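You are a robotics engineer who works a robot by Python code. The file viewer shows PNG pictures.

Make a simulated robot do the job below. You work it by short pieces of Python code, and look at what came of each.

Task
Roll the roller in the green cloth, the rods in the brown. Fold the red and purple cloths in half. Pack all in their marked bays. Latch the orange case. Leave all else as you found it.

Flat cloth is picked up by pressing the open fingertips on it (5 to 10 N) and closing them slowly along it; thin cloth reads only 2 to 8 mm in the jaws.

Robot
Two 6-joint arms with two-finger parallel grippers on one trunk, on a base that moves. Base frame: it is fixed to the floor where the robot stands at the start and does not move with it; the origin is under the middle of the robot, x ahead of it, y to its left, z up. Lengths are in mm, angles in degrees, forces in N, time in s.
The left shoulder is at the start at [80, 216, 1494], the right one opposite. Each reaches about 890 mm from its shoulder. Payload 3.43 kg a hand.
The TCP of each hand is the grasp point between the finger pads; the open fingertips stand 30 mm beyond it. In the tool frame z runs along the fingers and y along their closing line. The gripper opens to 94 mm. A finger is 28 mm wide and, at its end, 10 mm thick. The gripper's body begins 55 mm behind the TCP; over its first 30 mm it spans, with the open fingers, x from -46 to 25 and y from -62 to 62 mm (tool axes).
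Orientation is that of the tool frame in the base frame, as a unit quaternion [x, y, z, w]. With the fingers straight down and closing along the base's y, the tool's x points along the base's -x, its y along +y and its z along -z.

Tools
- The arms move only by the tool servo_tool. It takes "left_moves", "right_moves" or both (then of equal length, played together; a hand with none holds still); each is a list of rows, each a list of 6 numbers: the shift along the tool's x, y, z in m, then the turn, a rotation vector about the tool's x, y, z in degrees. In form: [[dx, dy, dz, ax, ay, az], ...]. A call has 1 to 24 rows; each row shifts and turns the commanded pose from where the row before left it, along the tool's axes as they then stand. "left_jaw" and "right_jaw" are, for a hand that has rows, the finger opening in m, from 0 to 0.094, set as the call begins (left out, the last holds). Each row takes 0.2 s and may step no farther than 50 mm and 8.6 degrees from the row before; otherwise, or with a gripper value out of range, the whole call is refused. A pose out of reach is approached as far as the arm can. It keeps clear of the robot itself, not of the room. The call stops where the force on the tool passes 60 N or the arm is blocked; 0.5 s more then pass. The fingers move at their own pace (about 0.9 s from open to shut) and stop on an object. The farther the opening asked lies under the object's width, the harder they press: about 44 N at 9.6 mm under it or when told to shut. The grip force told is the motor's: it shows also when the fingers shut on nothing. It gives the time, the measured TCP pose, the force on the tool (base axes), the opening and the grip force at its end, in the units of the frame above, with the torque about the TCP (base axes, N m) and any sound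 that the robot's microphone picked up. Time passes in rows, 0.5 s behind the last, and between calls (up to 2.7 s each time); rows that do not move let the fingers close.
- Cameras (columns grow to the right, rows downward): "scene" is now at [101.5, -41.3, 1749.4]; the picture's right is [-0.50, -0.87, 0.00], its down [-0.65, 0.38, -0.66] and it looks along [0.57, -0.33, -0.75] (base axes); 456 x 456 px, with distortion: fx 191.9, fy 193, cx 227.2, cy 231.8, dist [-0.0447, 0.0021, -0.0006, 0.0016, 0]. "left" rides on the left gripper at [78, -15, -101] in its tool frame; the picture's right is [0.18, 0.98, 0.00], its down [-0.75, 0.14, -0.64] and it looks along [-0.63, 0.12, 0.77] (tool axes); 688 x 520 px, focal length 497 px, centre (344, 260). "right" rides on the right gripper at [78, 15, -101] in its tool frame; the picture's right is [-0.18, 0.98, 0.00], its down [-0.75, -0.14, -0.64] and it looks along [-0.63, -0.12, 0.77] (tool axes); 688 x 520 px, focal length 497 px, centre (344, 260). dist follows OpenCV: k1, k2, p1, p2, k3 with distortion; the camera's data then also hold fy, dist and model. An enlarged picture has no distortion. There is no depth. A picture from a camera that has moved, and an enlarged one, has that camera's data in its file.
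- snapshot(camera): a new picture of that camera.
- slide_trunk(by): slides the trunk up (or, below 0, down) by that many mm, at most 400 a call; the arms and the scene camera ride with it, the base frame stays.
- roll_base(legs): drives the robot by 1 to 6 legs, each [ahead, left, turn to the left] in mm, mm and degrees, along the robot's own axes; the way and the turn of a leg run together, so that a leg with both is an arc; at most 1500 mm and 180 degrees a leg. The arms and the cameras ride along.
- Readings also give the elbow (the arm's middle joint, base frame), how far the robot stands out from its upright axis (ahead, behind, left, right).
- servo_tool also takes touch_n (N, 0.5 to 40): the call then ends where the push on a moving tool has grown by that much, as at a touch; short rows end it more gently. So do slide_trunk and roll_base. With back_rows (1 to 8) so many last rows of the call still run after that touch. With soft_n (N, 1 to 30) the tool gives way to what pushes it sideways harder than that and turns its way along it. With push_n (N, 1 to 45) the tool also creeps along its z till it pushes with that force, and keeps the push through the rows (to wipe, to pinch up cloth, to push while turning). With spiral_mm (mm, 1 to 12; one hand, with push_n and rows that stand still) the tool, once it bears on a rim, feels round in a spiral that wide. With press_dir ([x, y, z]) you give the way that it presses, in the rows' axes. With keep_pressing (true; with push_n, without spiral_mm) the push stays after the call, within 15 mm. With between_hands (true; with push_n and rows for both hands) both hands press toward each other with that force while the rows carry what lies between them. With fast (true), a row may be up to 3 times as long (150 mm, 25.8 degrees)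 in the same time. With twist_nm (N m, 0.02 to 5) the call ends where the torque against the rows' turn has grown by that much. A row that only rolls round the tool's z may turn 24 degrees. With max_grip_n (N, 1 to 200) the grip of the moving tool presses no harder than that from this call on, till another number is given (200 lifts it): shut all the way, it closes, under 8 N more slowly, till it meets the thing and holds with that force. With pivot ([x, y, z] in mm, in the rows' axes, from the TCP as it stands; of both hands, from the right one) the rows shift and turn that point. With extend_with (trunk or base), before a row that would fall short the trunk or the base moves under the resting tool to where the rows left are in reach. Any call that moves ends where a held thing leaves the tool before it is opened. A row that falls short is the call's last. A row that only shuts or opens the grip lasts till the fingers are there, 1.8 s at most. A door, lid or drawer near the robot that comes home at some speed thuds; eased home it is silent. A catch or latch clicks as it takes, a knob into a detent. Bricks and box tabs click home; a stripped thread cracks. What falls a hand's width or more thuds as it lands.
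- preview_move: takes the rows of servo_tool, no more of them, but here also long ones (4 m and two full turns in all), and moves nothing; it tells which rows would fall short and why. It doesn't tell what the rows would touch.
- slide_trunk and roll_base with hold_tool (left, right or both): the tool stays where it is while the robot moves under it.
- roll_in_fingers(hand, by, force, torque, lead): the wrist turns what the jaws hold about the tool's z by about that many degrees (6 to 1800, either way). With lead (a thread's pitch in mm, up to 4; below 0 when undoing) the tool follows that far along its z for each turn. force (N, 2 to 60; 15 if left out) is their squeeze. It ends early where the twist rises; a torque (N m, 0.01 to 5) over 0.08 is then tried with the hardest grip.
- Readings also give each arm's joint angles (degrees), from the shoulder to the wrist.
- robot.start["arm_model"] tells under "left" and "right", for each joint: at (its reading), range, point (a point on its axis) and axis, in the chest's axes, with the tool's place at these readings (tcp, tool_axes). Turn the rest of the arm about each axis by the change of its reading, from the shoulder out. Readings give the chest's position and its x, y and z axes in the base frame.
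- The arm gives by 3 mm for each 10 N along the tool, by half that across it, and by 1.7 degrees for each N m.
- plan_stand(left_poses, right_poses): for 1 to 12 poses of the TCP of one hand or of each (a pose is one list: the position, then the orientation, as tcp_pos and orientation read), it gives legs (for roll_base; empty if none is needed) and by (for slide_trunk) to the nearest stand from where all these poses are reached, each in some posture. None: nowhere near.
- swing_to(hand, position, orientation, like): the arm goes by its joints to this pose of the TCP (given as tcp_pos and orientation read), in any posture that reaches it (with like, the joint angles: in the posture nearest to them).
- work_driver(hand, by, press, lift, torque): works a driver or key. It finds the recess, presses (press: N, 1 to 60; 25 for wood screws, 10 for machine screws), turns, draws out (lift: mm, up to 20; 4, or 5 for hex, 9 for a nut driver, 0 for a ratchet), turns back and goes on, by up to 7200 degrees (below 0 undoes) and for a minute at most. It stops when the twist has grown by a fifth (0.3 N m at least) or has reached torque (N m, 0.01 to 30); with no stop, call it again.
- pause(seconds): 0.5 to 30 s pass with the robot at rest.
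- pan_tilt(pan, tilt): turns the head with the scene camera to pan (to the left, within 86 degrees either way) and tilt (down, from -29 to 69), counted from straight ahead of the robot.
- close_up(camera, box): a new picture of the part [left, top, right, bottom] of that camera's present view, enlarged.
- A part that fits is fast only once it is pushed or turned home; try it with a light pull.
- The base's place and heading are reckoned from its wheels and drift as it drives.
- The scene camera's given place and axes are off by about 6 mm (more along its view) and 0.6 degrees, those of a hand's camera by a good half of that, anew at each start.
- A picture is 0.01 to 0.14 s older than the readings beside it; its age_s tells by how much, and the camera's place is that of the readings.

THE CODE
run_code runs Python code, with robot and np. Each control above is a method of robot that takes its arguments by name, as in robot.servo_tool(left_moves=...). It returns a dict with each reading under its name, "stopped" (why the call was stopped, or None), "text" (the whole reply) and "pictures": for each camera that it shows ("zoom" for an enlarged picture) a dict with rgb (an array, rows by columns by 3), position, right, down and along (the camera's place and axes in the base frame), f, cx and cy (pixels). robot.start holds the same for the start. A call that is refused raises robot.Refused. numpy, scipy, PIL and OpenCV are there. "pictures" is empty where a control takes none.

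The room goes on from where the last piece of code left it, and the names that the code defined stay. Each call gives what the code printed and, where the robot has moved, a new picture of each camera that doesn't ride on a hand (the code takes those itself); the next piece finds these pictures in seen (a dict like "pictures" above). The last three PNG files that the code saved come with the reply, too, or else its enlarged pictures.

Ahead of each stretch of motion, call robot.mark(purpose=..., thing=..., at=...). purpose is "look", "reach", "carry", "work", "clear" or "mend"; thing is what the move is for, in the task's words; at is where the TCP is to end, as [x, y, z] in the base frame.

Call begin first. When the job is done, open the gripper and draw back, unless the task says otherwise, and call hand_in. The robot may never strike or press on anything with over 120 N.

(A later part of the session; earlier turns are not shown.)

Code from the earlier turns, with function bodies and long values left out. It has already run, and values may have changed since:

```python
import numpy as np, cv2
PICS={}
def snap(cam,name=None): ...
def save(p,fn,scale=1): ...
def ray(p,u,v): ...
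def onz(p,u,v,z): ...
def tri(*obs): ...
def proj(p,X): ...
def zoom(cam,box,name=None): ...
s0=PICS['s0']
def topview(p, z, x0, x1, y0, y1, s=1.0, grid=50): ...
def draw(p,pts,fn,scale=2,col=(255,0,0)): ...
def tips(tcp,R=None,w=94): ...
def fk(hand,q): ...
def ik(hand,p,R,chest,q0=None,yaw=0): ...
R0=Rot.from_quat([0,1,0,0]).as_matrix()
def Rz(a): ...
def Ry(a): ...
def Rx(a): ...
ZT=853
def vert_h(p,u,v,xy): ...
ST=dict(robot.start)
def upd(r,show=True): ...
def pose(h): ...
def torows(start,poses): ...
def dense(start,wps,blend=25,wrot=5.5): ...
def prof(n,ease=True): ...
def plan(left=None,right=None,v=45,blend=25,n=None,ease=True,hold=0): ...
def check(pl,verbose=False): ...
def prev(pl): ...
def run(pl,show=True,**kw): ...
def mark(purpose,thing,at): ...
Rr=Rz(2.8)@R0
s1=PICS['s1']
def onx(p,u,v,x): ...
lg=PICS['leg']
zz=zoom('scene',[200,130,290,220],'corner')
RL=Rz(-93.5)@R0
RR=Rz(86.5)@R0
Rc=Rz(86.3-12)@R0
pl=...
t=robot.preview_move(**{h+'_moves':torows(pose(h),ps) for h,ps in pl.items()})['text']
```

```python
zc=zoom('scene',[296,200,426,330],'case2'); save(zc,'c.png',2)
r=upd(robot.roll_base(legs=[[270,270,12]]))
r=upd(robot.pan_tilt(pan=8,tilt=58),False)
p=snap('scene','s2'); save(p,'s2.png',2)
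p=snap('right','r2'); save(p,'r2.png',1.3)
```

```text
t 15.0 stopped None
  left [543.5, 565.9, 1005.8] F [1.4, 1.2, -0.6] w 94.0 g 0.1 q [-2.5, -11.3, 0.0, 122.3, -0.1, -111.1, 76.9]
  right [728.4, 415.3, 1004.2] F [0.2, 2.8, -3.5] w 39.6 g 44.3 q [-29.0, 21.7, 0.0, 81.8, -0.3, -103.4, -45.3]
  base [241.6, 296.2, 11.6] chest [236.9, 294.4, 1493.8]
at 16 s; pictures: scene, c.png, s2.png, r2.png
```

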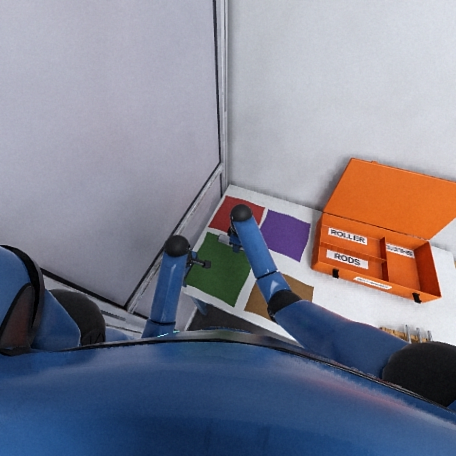

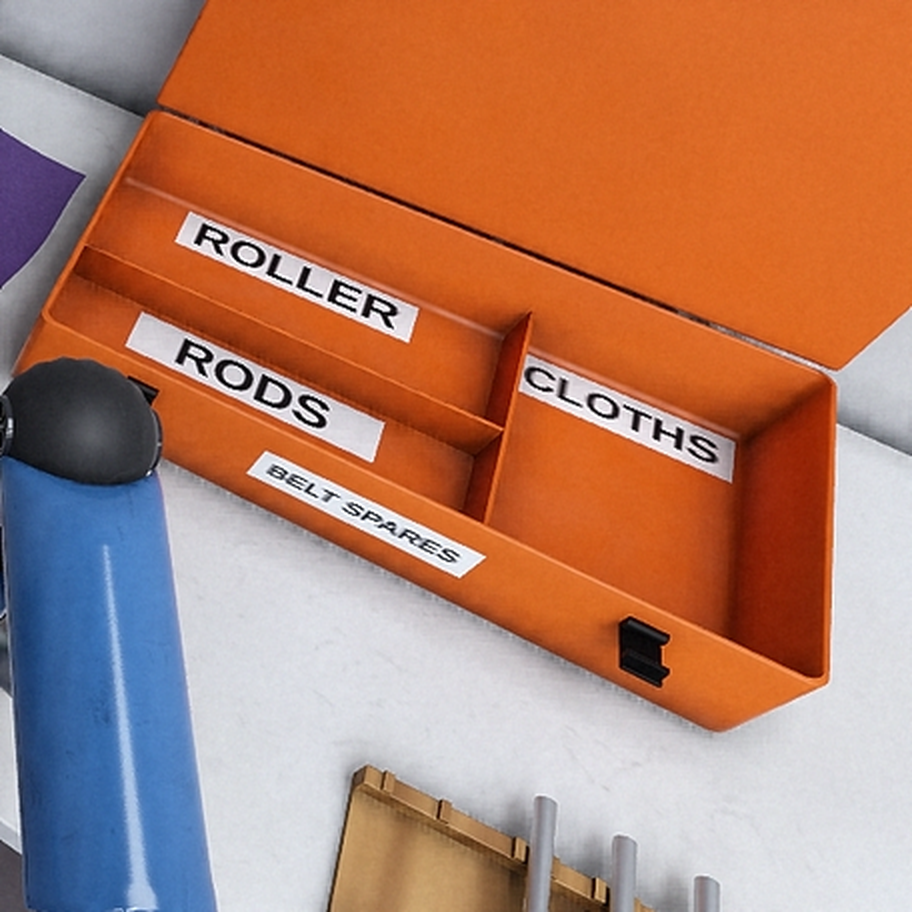

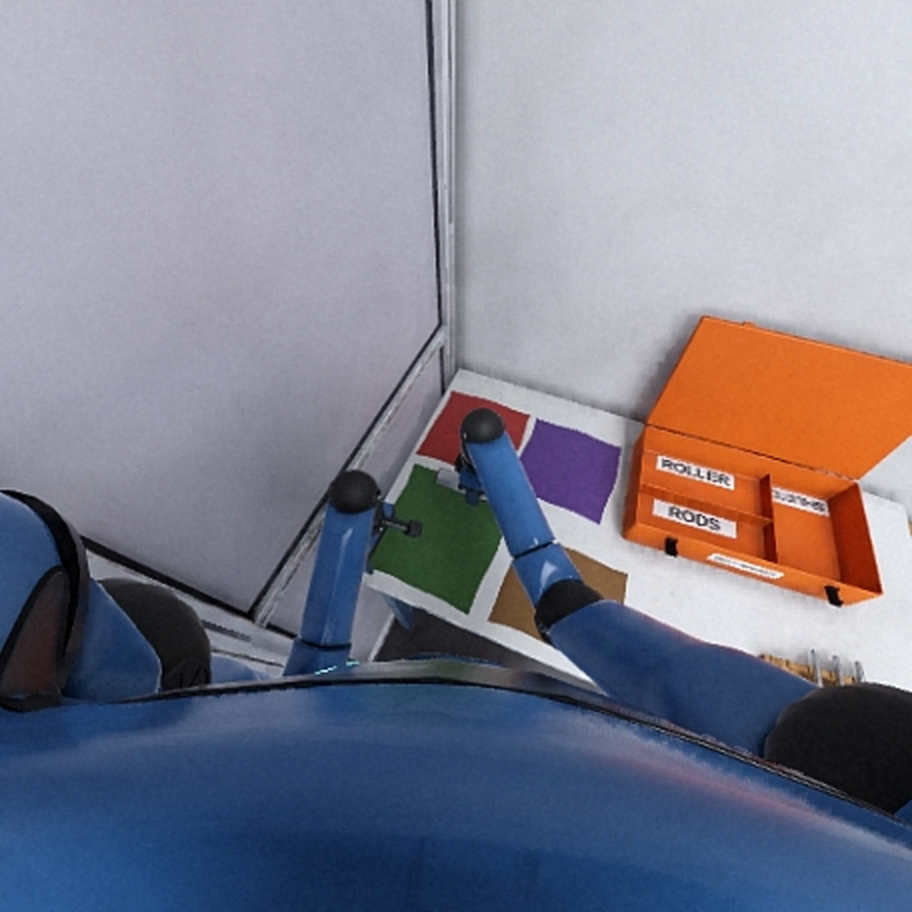

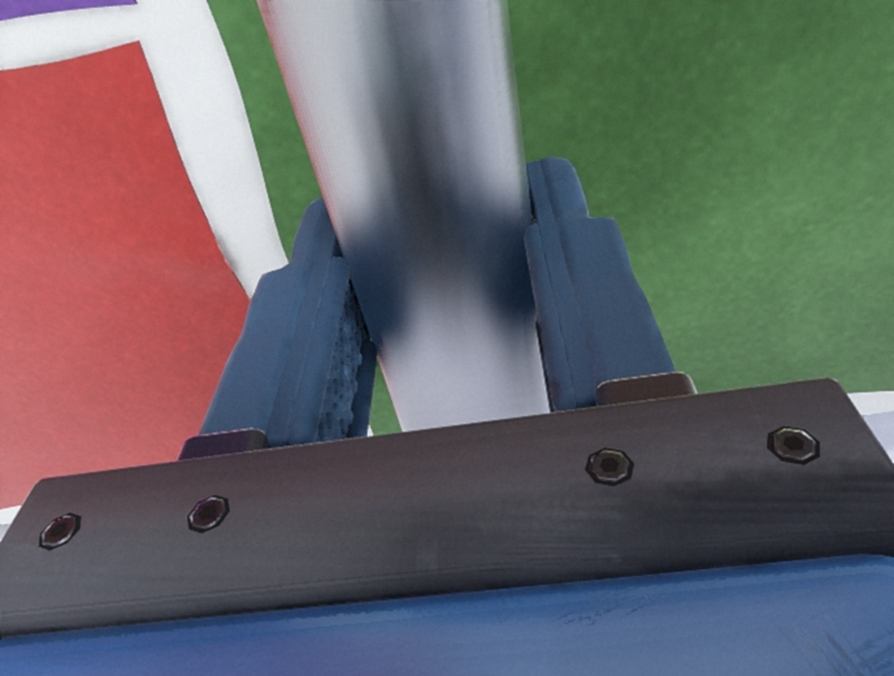

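```python
print(ST['chest axes'])
def chest_yaw(): a=np.array(ST['chest axes']); return float(np.degrees(np.arctan2(a[0][1],a[0][0])))
print(chest_yaw())
def check(pl,verbose=False):
    ch=np.array(ST['chest position'])
    for h,ps in pl.items():
        q=ST[h+'_joint angles']; worst=0; ez=1e9
        for i,(p,R) in enumerate(ps):
            q,e,pts=ik(h,p,R,ch,q,chest_yaw()); worst=max(worst,e); ez=min(ez,pts[3][2])
            if verbose or e>2: print(h,i,p.round(),q.round(),round(e,1))
        print(h,'rows',len(ps),'ik worst',round(worst,1),'elbow min z',round(ez),'end q',q.round())
zb=zoom('scene',[175,185,320,330],'cl2')
l2=snap('left','l2')
a=topview(zb,ZT,460,900,300,700,1.3); b=topview(PICS['r2'],ZT,460,900,300,700,1.3); c=topview(l2,ZT,460,900,300,700,1.3)
save(np.hstack([a,b,c]),'t.png')
s2=PICS['s2']; r2=PICS['r2']
print('rail',tri((s1,289/2,468/2),(s2,250/2,613/2)),tri((s1,486/2,326/2),(s2,440/2,327/2)))
print('red corner',tri((r2,140/1.3,41/1.3),(PICS['cl1'],*proj(PICS['cl1'],[839,377,ZT]))))
```

```text
[[0.9797, 0.2003, -0.0003], [-0.2003, 0.9797, 0.0001], [0.0003, -0.0001, 1.0]]
11.55489999237515
rail (array([ 337.6,  699.5, 1050.3]), [3.0, 3.0]) (array([1164. ,  662.5, 1030.3]), [1.8, 1.8])
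red corner (array([833.6, 374.9, 859.2]), [0.2, 0.2])
at 16 s; pictures: t.png
```

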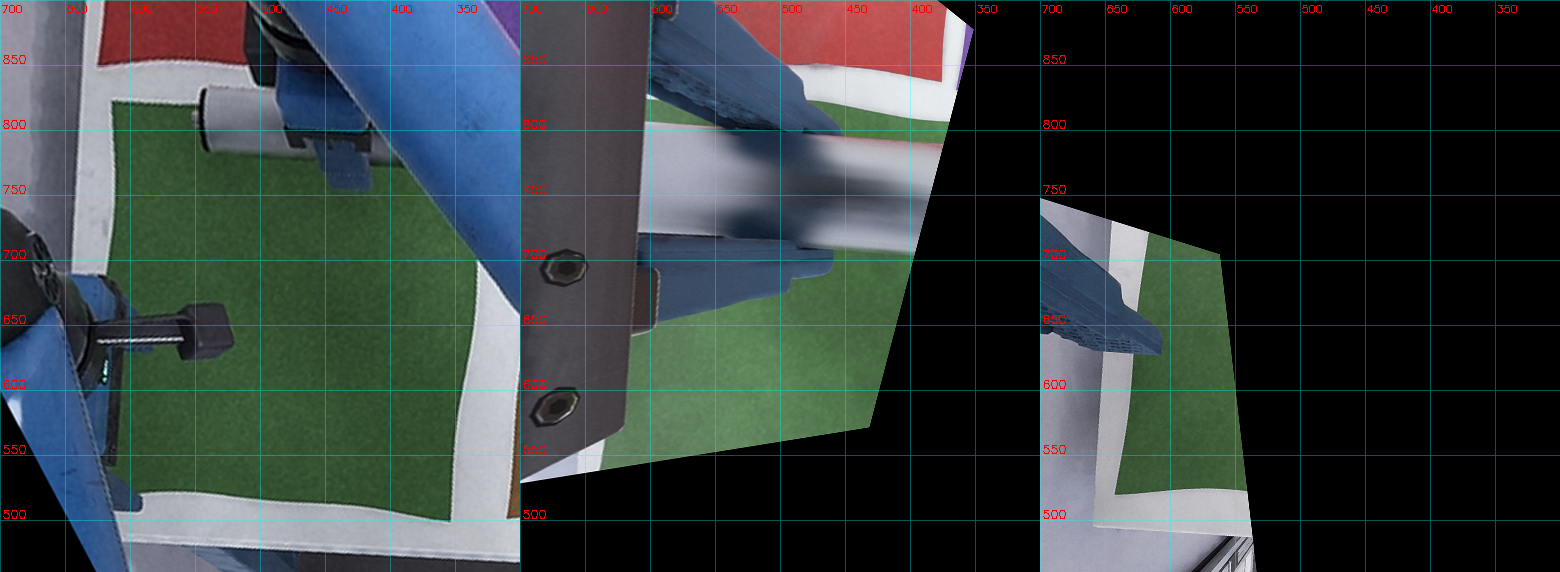

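```python
RG=Rz(86.3)@R0
mark('carry','roller',[706,476,895])
upd(robot.slide_trunk(by=-45))
pl=plan(right=[([708,470,935],RG),([706,476,912],RG)],v=35)
check(pl); run(pl)
r=run(plan(right=[([706,476,886],RG)],v=4,ease=False),touch_n=6)
save(snap('right','r3'),'r.png',1.3)
```

```text
t 17.5 stopped None
  left [543.9, 567.0, 960.5] F [0.0, 0.0, 0.2] w 94.0 g 0.1 q [-2.5, -11.3, 0.0, 122.4, -0.1, -111.1, 77.0]
  right [729.3, 416.5, 959.2] F [1.3, 0.9, -2.8] w 39.5 g 43.3 q [-29.0, 21.7, 0.0, 81.9, -0.3, -103.5, -45.4]
  base [241.8, 296.4, 11.6] chest [237.8, 296.2, 1448.7]
right rows 3 ik worst 0.0 elbow min z 1130 end q [-36.  26.   0.  67.   0. -93. -39.]
t 18.7 stopped None
  left [544.5, 567.0, 960.2] F [0.0, -0.4, -0.5] w 94.0 g 0.1 q [-2.5, -11.3, 0.0, 122.3, -0.1, -111.1, 76.9]
  right [706.0, 476.2, 911.8] F [-0.6, 1.3, -2.4] w 39.5 g 43.7 q [-35.8, 26.0, 0.0, 66.7, -0.2, -92.7, -38.9]
  > right joints allow a turn about the tool's z of: [210.0, -130.0]
  base [241.8, 296.3, 11.6] chest [238.1, 296.1, 1448.7]
t 20.7 stopped stopped in row 7 (right hand): the force on the tool changed by as much as was asked; the commanded pose now lies on the row's line, as far along as the tool got
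  left [544.8, 567.6, 959.8] F [-0.7, -0.4, 0.2] w 94.0 g 0.0 q [-2.5, -11.3, 0.0, 122.3, -0.1, -111.1, 76.9]
  right [706.0, 476.8, 892.4] F [-0.9, 0.8, -2.0] w 39.5 g 43.6 q [-35.8, 26.3, 0.0, 62.8, -0.1, -89.1, -39.0]
  > right joints allow a turn about the tool's z of: [210.0, -130.0]
  > stopped in row 7 (right hand): the force on the tool changed by as much as was asked; the commanded pose now lies on the row's line, as far along as the tool got
  base [241.8, 296.4, 11.6] chest [238.8, 296.9, 1448.6]
at 21 s; pictures: scene, r.png
```

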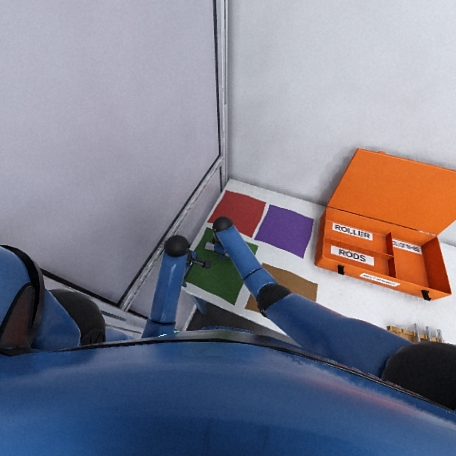

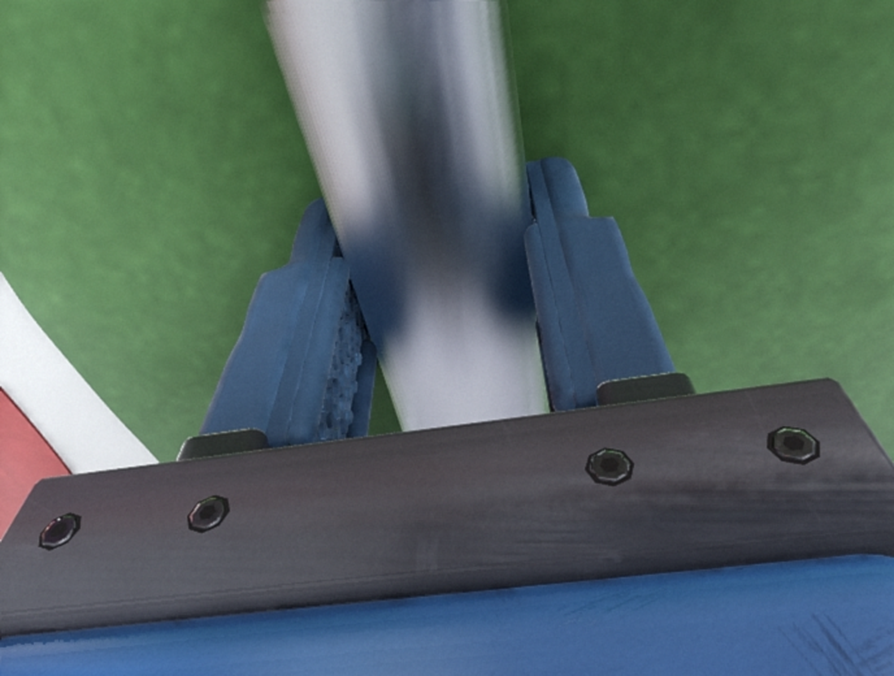

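```python
def merge(**kw):
    # kw: hand=(poses, delay)
    out={}
    n=max(len(ps)+d for ps,d in kw.values())
    for h,(ps,d) in kw.items():
        out[h]=[pose(h)]*d+ps+[ps[-1]]*(n-len(ps)-d)
    return out
def gap(pl):
    # least distance between the left camera and the right hand's axis, in plan
    m=1e9
    for (pL,RL),(pR,RR) in zip(pl['left'],pl['right']):
        cL=pL+RL@np.array([82,-15,-101]); cR=pR+RR@np.array([82,15,-101])
        m=min(m,np.linalg.norm((cL-pR)[:2]),np.linalg.norm((cR-pL)[:2]))
    return round(m)
mark('clear','roller',[706,476,945])
run(plan(right=[pose('right')],n=1),right_jaw=0.058,show=False)
pr=plan(right=[([706,476,945],RG),([778,389,945],RG),([780,389,915],RG)],v=40,blend=20)['right']
pL=plan(left=[([785,562,950],RG),([795,561,915],RG)],v=46)['left']
pl=merge(right=(pr,0),left=(pL,3)); check(pl); print(gap(pl))
mark('reach','green cloth',[780,389,883])
run({h:ps[:2] for h,ps in pl.items()},show=False,left_jaw=0.040) if False else None
run(pl,left_jaw=0.040)
save(snap('right','r4'),'r.png',1.3); save(snap('left','l4'),'l.png',1.3)
```

```text
right rows 11 ik worst 0.0 elbow min z 1136 end q [-23.  26.   0.  68.   0. -93. -52.]
left rows 11 ik worst 0.0 elbow min z 1085 end q [ -7.  28.   0.  63.  -0. -92.  82.]
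90
t 24.2 stopped None
  left [794.5, 561.0, 914.9] F [-0.1, 0.7, -0.5] w 40.0 g 0.0 q [-7.5, 28.5, 0.0, 63.2, -0.1, -91.9, 82.0]
  right [779.8, 388.4, 914.3] F [0.7, 1.4, 1.0] w 57.5 g 0.0 q [-22.8, 25.6, 0.0, 67.7, 0.1, -93.3, -52.0]
  > left joints allow a turn about the tool's z of: [250.0, -90.0]
  > right joints allow a turn about the tool's z of: [220.0, -120.0]
  base [241.8, 296.4, 11.6] chest [237.7, 296.3, 1448.7]
at 24 s; pictures: scene, r.png, l.png
```

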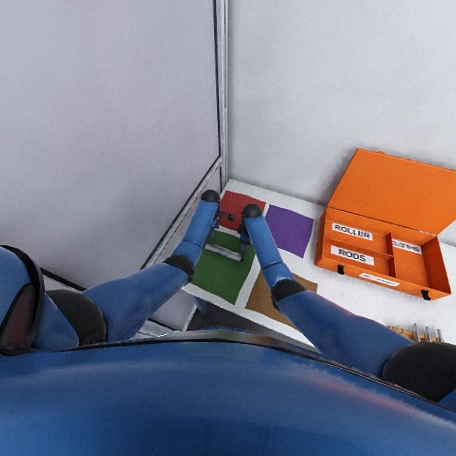

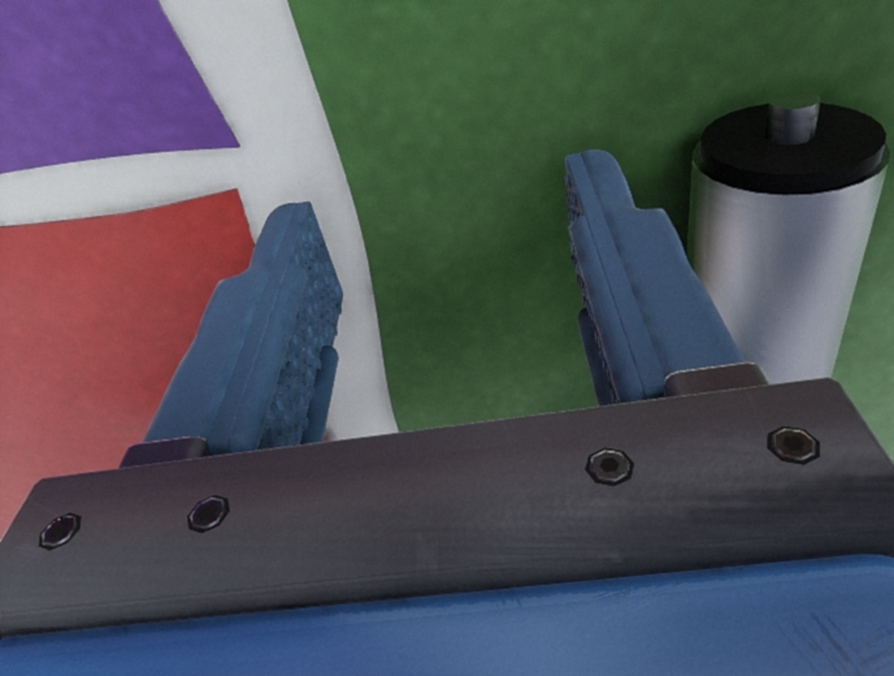

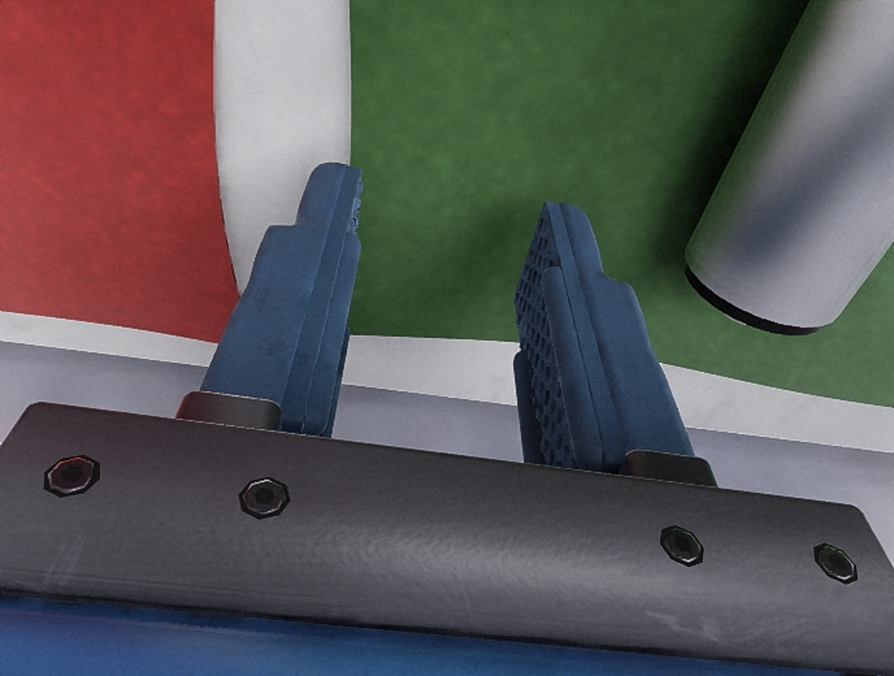

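```python
ZT=852
a=topview(PICS['r4'],ZT+1,660,860,320,640,2,20); b=topview(PICS['l4'],ZT+1,660,860,320,640,2,20)
save(np.hstack([a,b]),'t.png')
save(zoom('scene',[190,185,280,275]),'z.png',2)
print(onz(PICS['r4'],793/1.3,142/1.3,873), onz(PICS['l4'],760/1.3,290/1.3,873))
```

```text
[698.3 388.9 873. ] [707.2 574.5 873. ]
at 24 s; pictures: t.png, z.png
```

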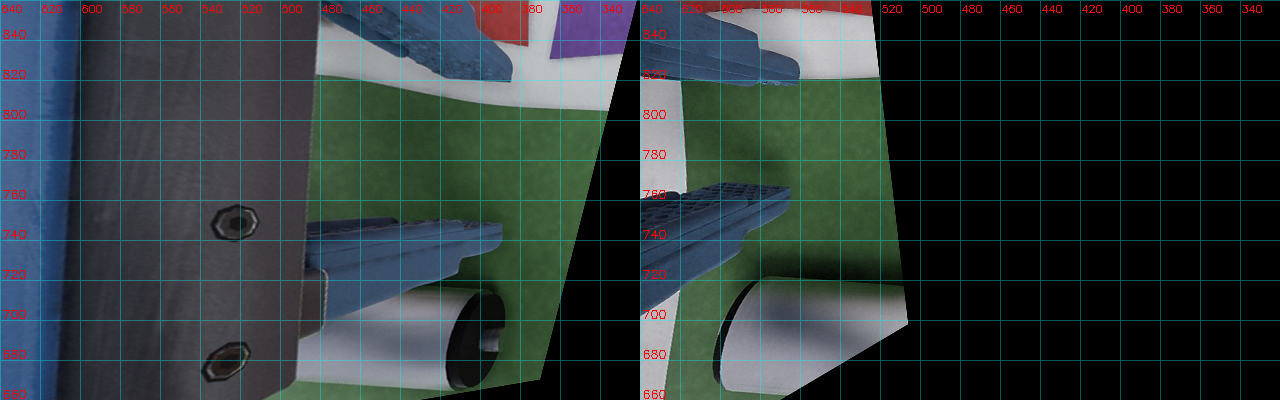

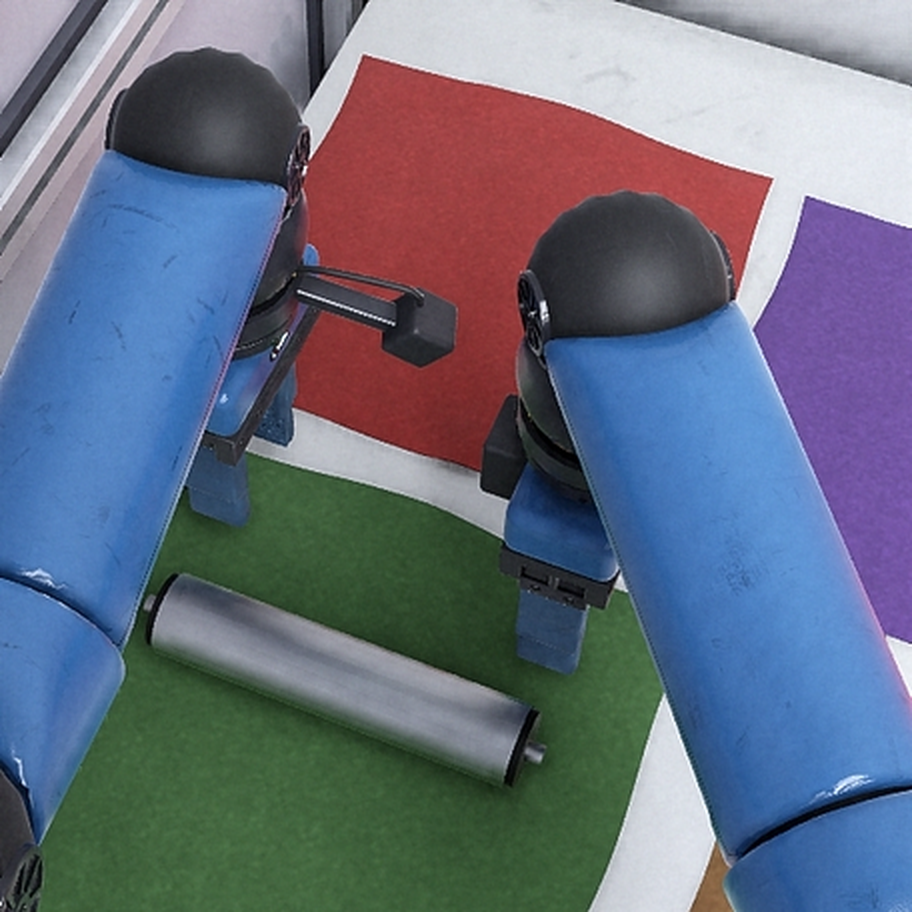

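```python
Z6=[0.0]*6
def still(hands,n,show=True,**kw):
    return upd(robot.servo_tool(**{h+'_moves':[Z6]*n for h in hands},**kw),show)
BOTH=('left','right')
run(plan(right=[([777,389,888],RG)],left=[([791,561,888],RG)],n=4),right_jaw=0.040)
still(BOTH,8,push_n=7)
```

```text
t 26.2 stopped None
  left [791.7, 561.0, 891.7] F [1.2, 0.5, 4.9] w 39.8 g 0.0 q [-7.4, 28.3, 0.0, 59.2, 0.0, -87.1, 82.4]
  right [777.3, 389.3, 891.6] F [-0.8, 0.9, 7.8] w 39.8 g 0.4 q [-23.1, 25.9, 0.0, 63.0, -0.1, -88.9, -51.7]
  > left joints allow a turn about the tool's z of: [250.0, -90.0]
  > right joints allow a turn about the tool's z of: [220.0, -120.0]
  base [241.8, 296.3, 11.6] chest [236.2, 295.6, 1448.8]
t 28.0 stopped None
  left [791.8, 560.9, 891.6] F [0.7, 1.1, 8.2] w 39.8 g 0.1 q [-7.4, 28.4, 0.0, 59.0, -0.1, -87.0, 82.4]
  right [777.2, 389.3, 891.6] F [0.1, 1.4, 6.6] w 39.8 g 0.6 q [-23.1, 26.0, 0.0, 62.9, -0.1, -88.8, -51.7]
  > left joints allow a turn about the tool's z of: [250.0, -90.0]
  > right joints allow a turn about the tool's z of: [220.0, -120.0]
  base [241.8, 296.3, 11.5] chest [235.8, 295.4, 1448.8]
at 28 s; pictures: scene
```

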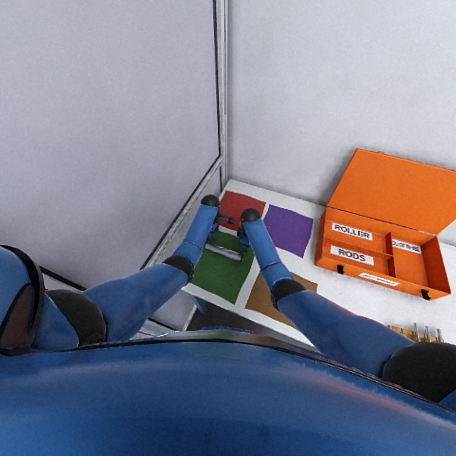

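```python
ZT=860; ZP=891.6
mark('work','green cloth',[777,389,892])
still(BOTH,7,push_n=7,left_jaw=0.0,right_jaw=0.0,max_grip_n=30)
save(snap('right','r5'),'r.png',1.3); save(snap('left','l5'),'l.png',1.3); save(zoom('scene',[190,185,280,275]),'z.png',2)
```

```text
t 31.8 stopped None
  left [791.1, 560.9, 891.7] F [-1.4, 2.4, 7.0] w 2.3 g 27.3 q [-7.4, 28.4, 0.0, 59.0, 0.0, -87.2, 82.3]
  right [776.2, 389.7, 891.7] F [-0.9, 2.3, 7.1] w 2.4 g 26.8 q [-23.0, 25.9, 0.0, 63.0, 0.2, -88.9, -51.7]
  > left joints allow a turn about the tool's z of: [250.0, -90.0]
  > right joints allow a turn about the tool's z of: [220.0, -120.0]
  base [241.8, 296.4, 11.6] chest [235.5, 295.9, 1448.7]
at 32 s; pictures: scene, r.png, l.png, z.png
```

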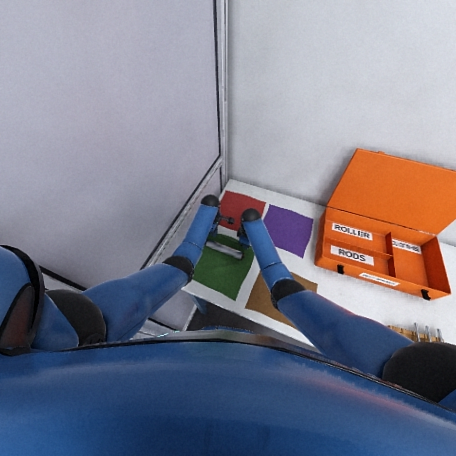

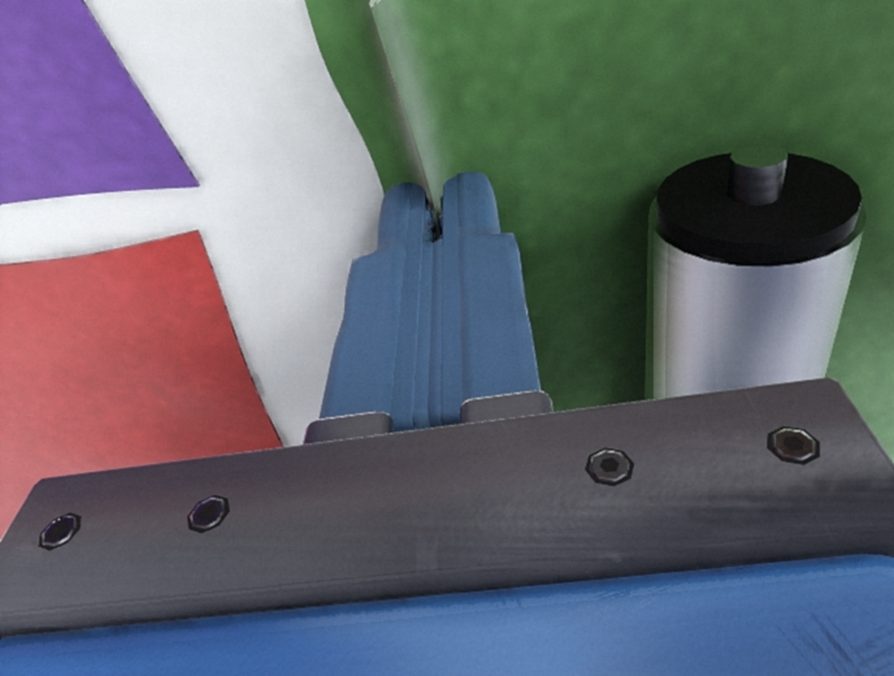

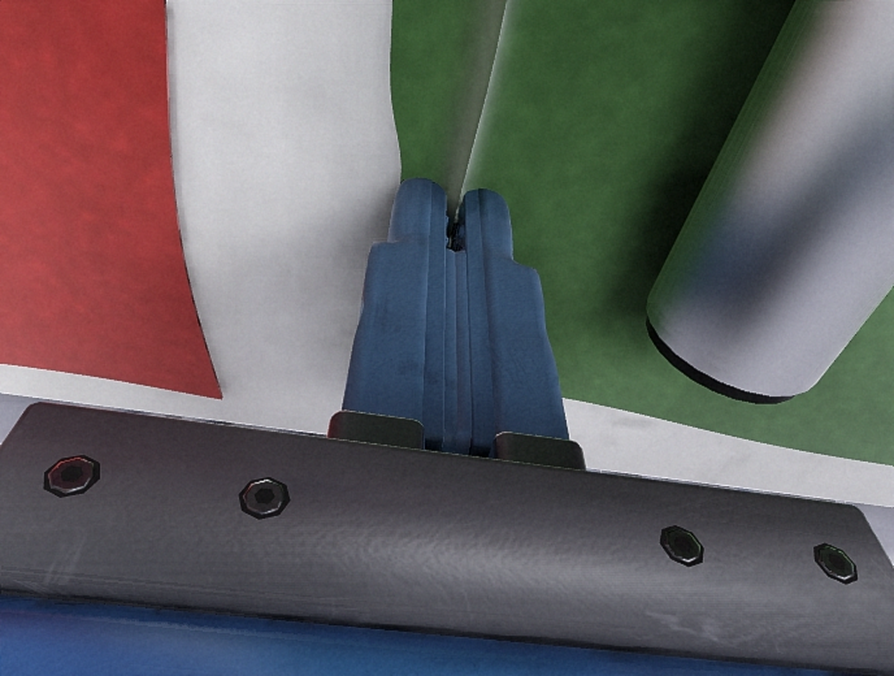

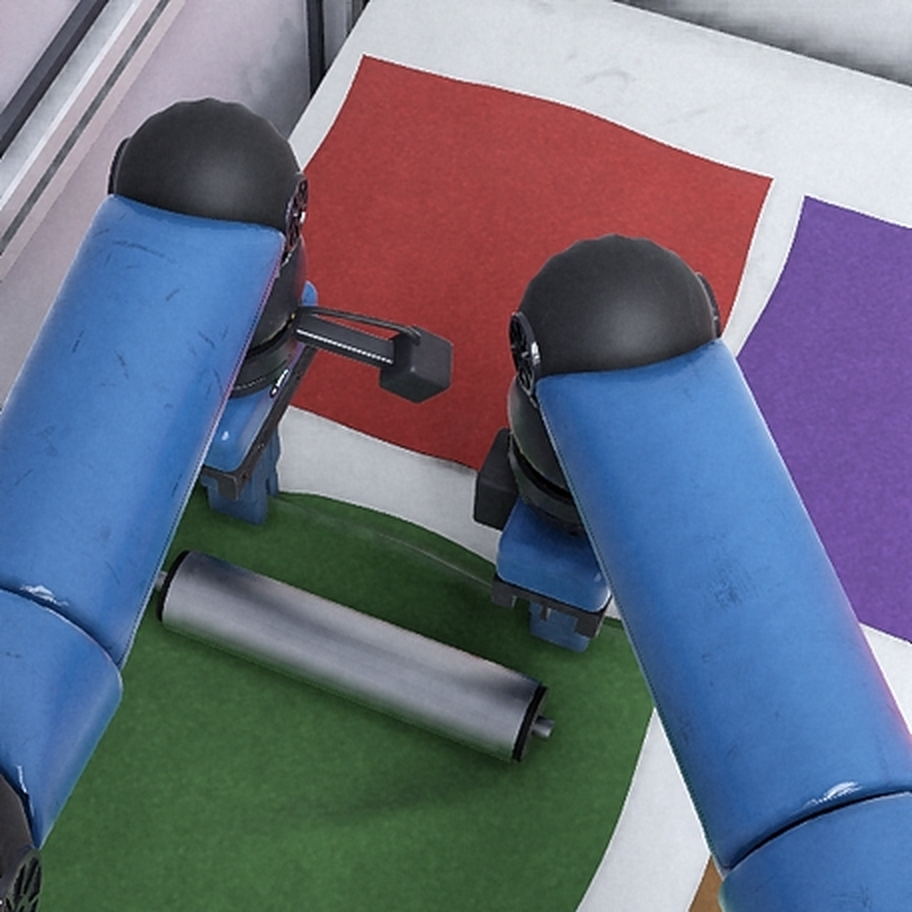

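```python
print(onz(PICS['r5'],758/1.3,203/1.3,882), onz(PICS['l5'],732/1.3,355/1.3,882))
AG=-3.7
def tipspose(h0,dx,dz,tilt,ang,yawR=90):
    # h0: start tip position; dx along cloth axis, dz up; tilt>0 leans the hand toward the robot
    C=Rz(ang); R=C@Ry(-tilt)@Rz(yawR)@R0
    tip=np.array(h0,float)+C@np.array([dx,0,dz])
    return (tip-30*R[:,2],R)
arc=[(-3,14,3),(-12,36,9),(-28,53,16),(-50,61,23),(-76,59,30),(-103,52,36)]
W={h:[tipspose(pose(h)[0]-[0,0,30],a,b,t,AG) for a,b,t in arc] for h in BOTH}
pl=plan(left=W['left'],right=W['right'],n=14,blend=10)
check(pl); prev(pl); print(gap(pl))
```

```text
[714.  383.8 882. ] [724.7 570.8 882. ]
left rows 14 ik worst 0.0 elbow min z 1085 end q [ -1. -11.   0. 111.   9. -65.  74.]
right rows 14 ik worst 0.0 elbow min z 1086 end q [-48.  -1.   0. 100. -32. -83. -28.]
every row is in reach
90
at 32 s; pictures: scene
```

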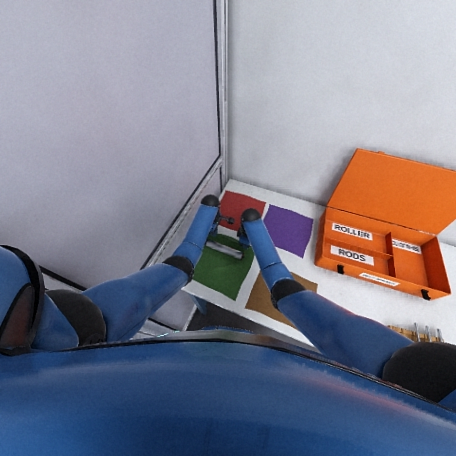

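```python
mark('work','green cloth',pl['right'][-1][0])
run(pl)
def look3(box,tag=None):
    save(snap('right',tag and 'r'+tag),'r.png',1.3); save(snap('left',tag and 'l'+tag),'l.png',1.3); save(zoom('scene',box,tag and 'z'+tag),'z.png',2)
look3([180,205,280,305],'6')
```

```text
t 35.3 stopped None
  left [671.5, 569.0, 934.4] F [-0.6, -2.9, -1.4] w 2.3 g 26.9 q [-0.7, -11.4, 0.0, 110.7, 9.4, -64.6, 74.1]
  right [657.3, 396.5, 934.4] F [0.2, 1.6, 2.1] w 2.3 g 27.1 q [-48.0, -0.9, 0.0, 100.2, -31.8, -82.3, -27.3]
  > left joints allow a turn about the tool's z of: [240.0, -90.0]
  > right joints allow a turn about the tool's z of: [200.0, -140.0]
  base [241.8, 296.4, 11.6] chest [238.1, 296.4, 1448.7]
at 35 s; pictures: scene, r.png, l.png, z.png
```

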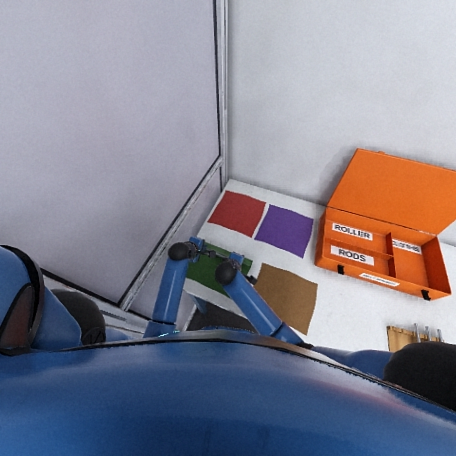

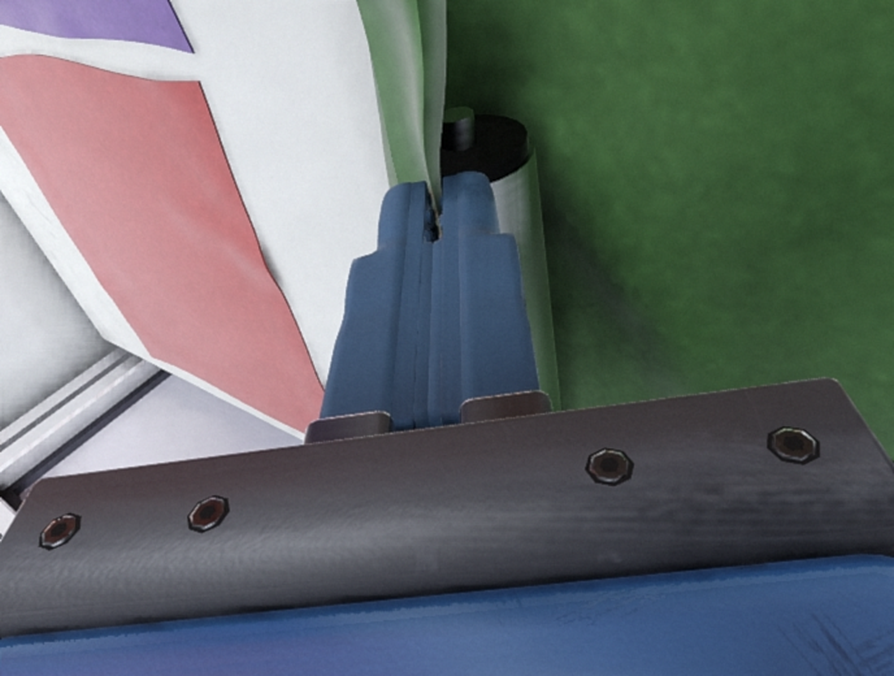

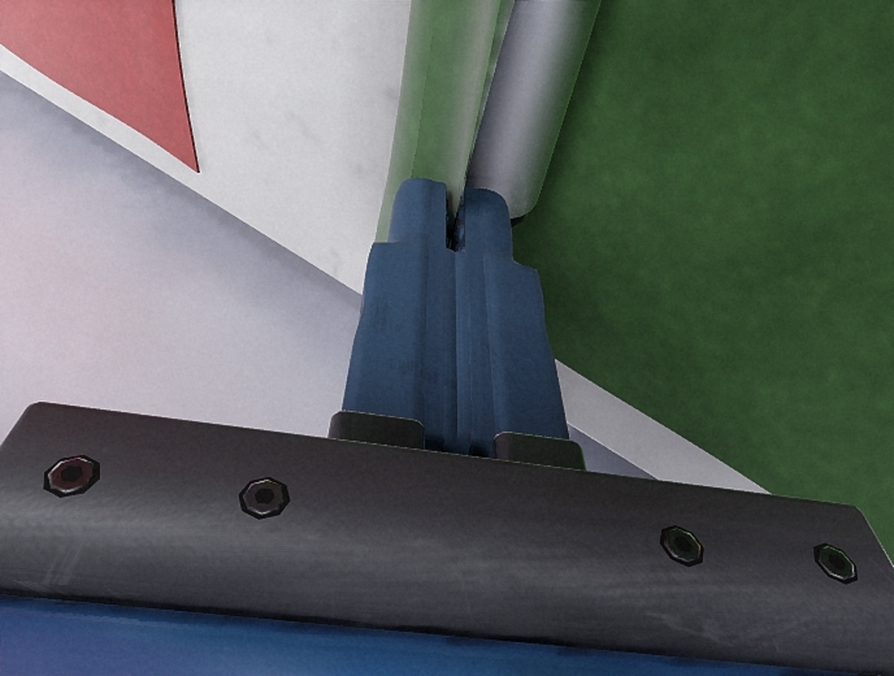

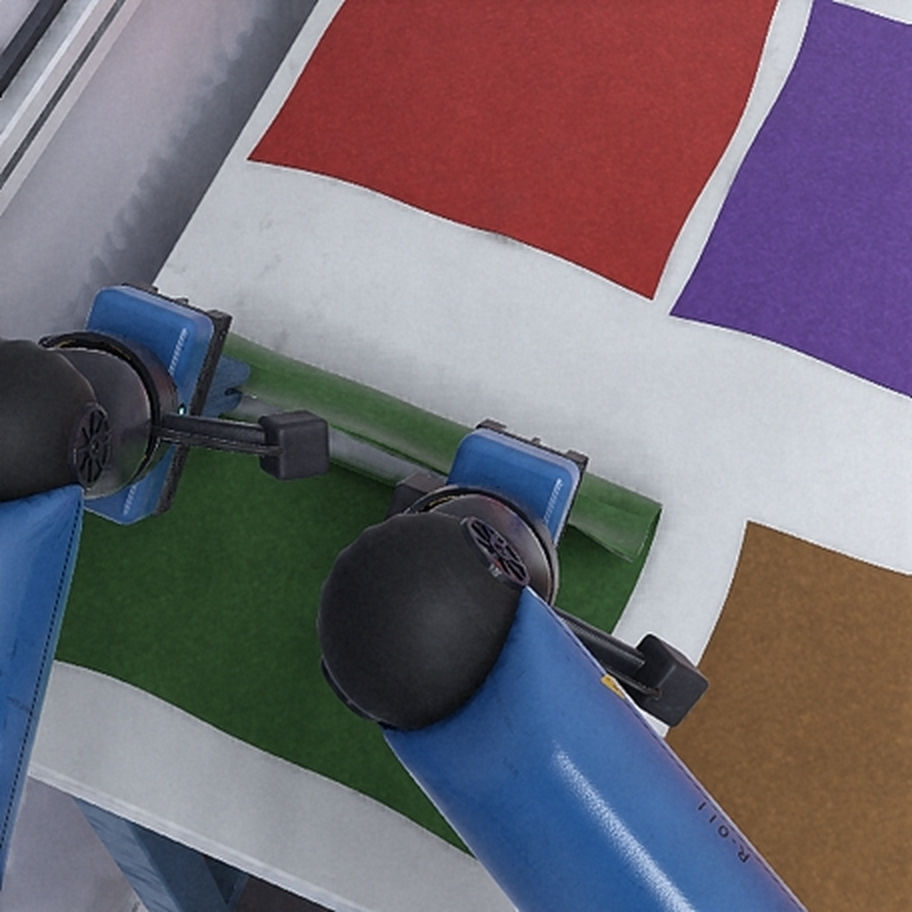

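```python
print(onz(PICS['r6'],458/1.3,146/1.3,882), onz(PICS['l6'],538/1.3,200/1.3,882),onz(PICS['r6'],537/1.3,158/1.3,882))
for h in BOTH:
    p,R=pose(h); print(h,p+30*R[:,2])
save(zoom('right',[230,0,470,200]),'r.png',1.3); save(zoom('left',[270,0,510,200]),'l.png',1.3)
save(topview(PICS['z6'],ZT,460,860,300,700,2,20),'t.png')
```

```text
[689.8 385.5 882. ] [680.5 563.7 882. ] [666.  387.5 882. ]
left [689.  567.9 910.1]
right [674.9 395.5 910.1]
at 35 s; pictures: r.png, l.png, t.png
```

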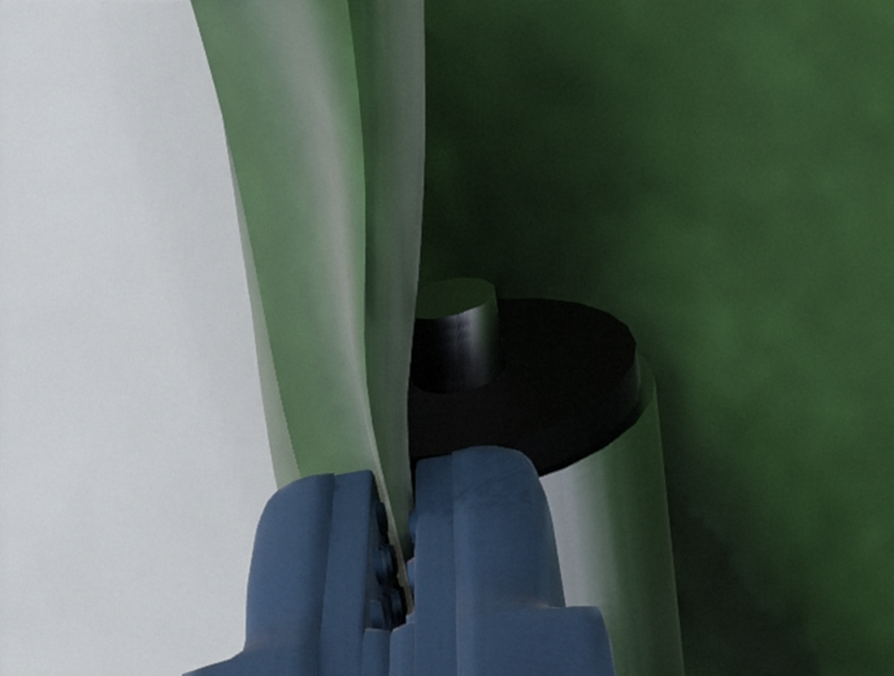

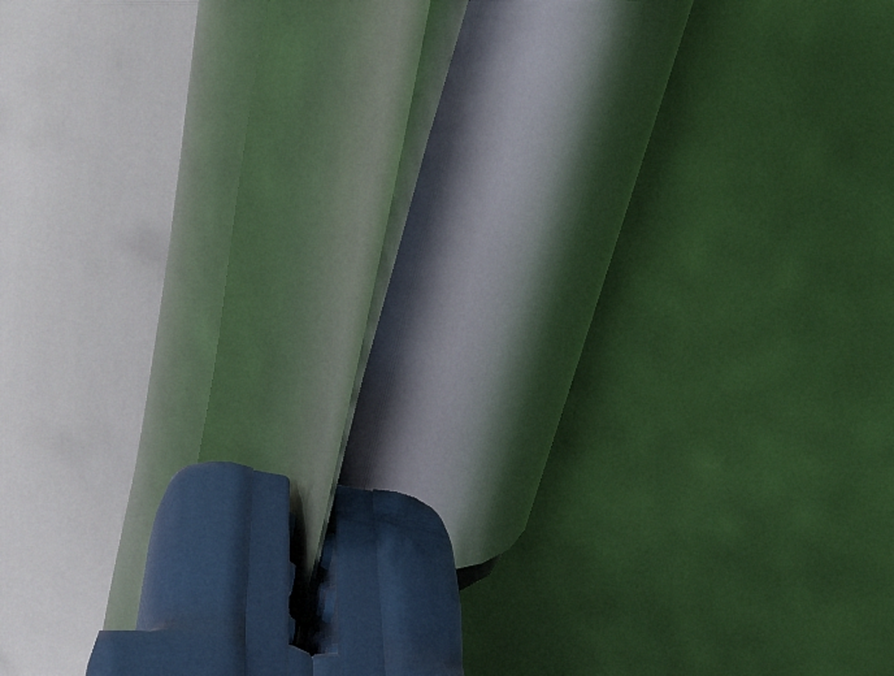

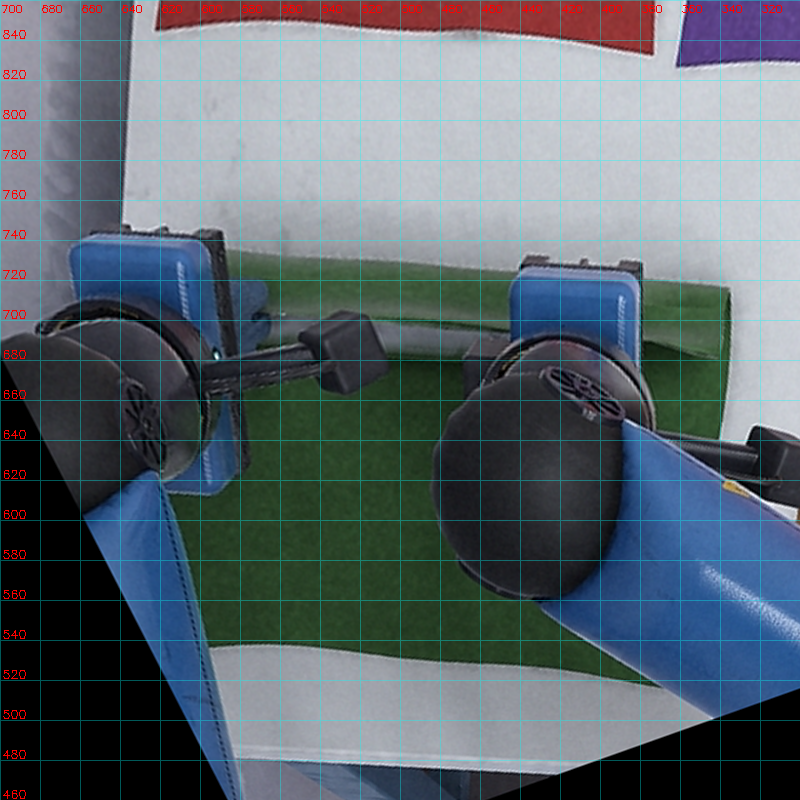

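```python
def tip(h): p,R=pose(h); return p+30*R[:,2]
W={h:[tipspose(tip(h),-14,-5,40,AG)] for h in BOTH}
run(plan(left=W['left'],right=W['right'],n=3),show=False)
mark('clear','green cloth',pose('right')[0]+[-35,0,30])
W={h:[tipspose(tip(h),-14,6,38,AG),tipspose(tip(h),-30,32,25,AG)] for h in BOTH}
pl=plan(left=W['left'],right=W['right'],n=6,blend=8)
pl=merge(left=(pl['left'],3),right=(pl['right'],3))
run(pl,left_jaw=0.028,right_jaw=0.028)
look3([180,215,280,315],'7')
```

```text
t 39.0 stopped None
  left [632.0, 571.6, 963.8] F [1.1, 1.4, -1.5] w 28.3 g 0.1 q [-0.1, -11.5, 0.0, 119.6, 6.7, -83.7, 75.7]
  right [617.8, 399.5, 965.2] F [-0.4, 1.2, 1.0] w 28.3 g 0.0 q [-48.9, -0.3, 0.0, 108.7, -22.4, -96.0, -30.4]
  > left joints allow a turn about the tool's z of: [240.0, -90.0]
  > right joints allow a turn about the tool's z of: [200.0, -140.0]
  base [241.8, 296.4, 11.6] chest [238.0, 296.3, 1448.7]
at 39 s; pictures: scene, r.png, l.png, z.png
```

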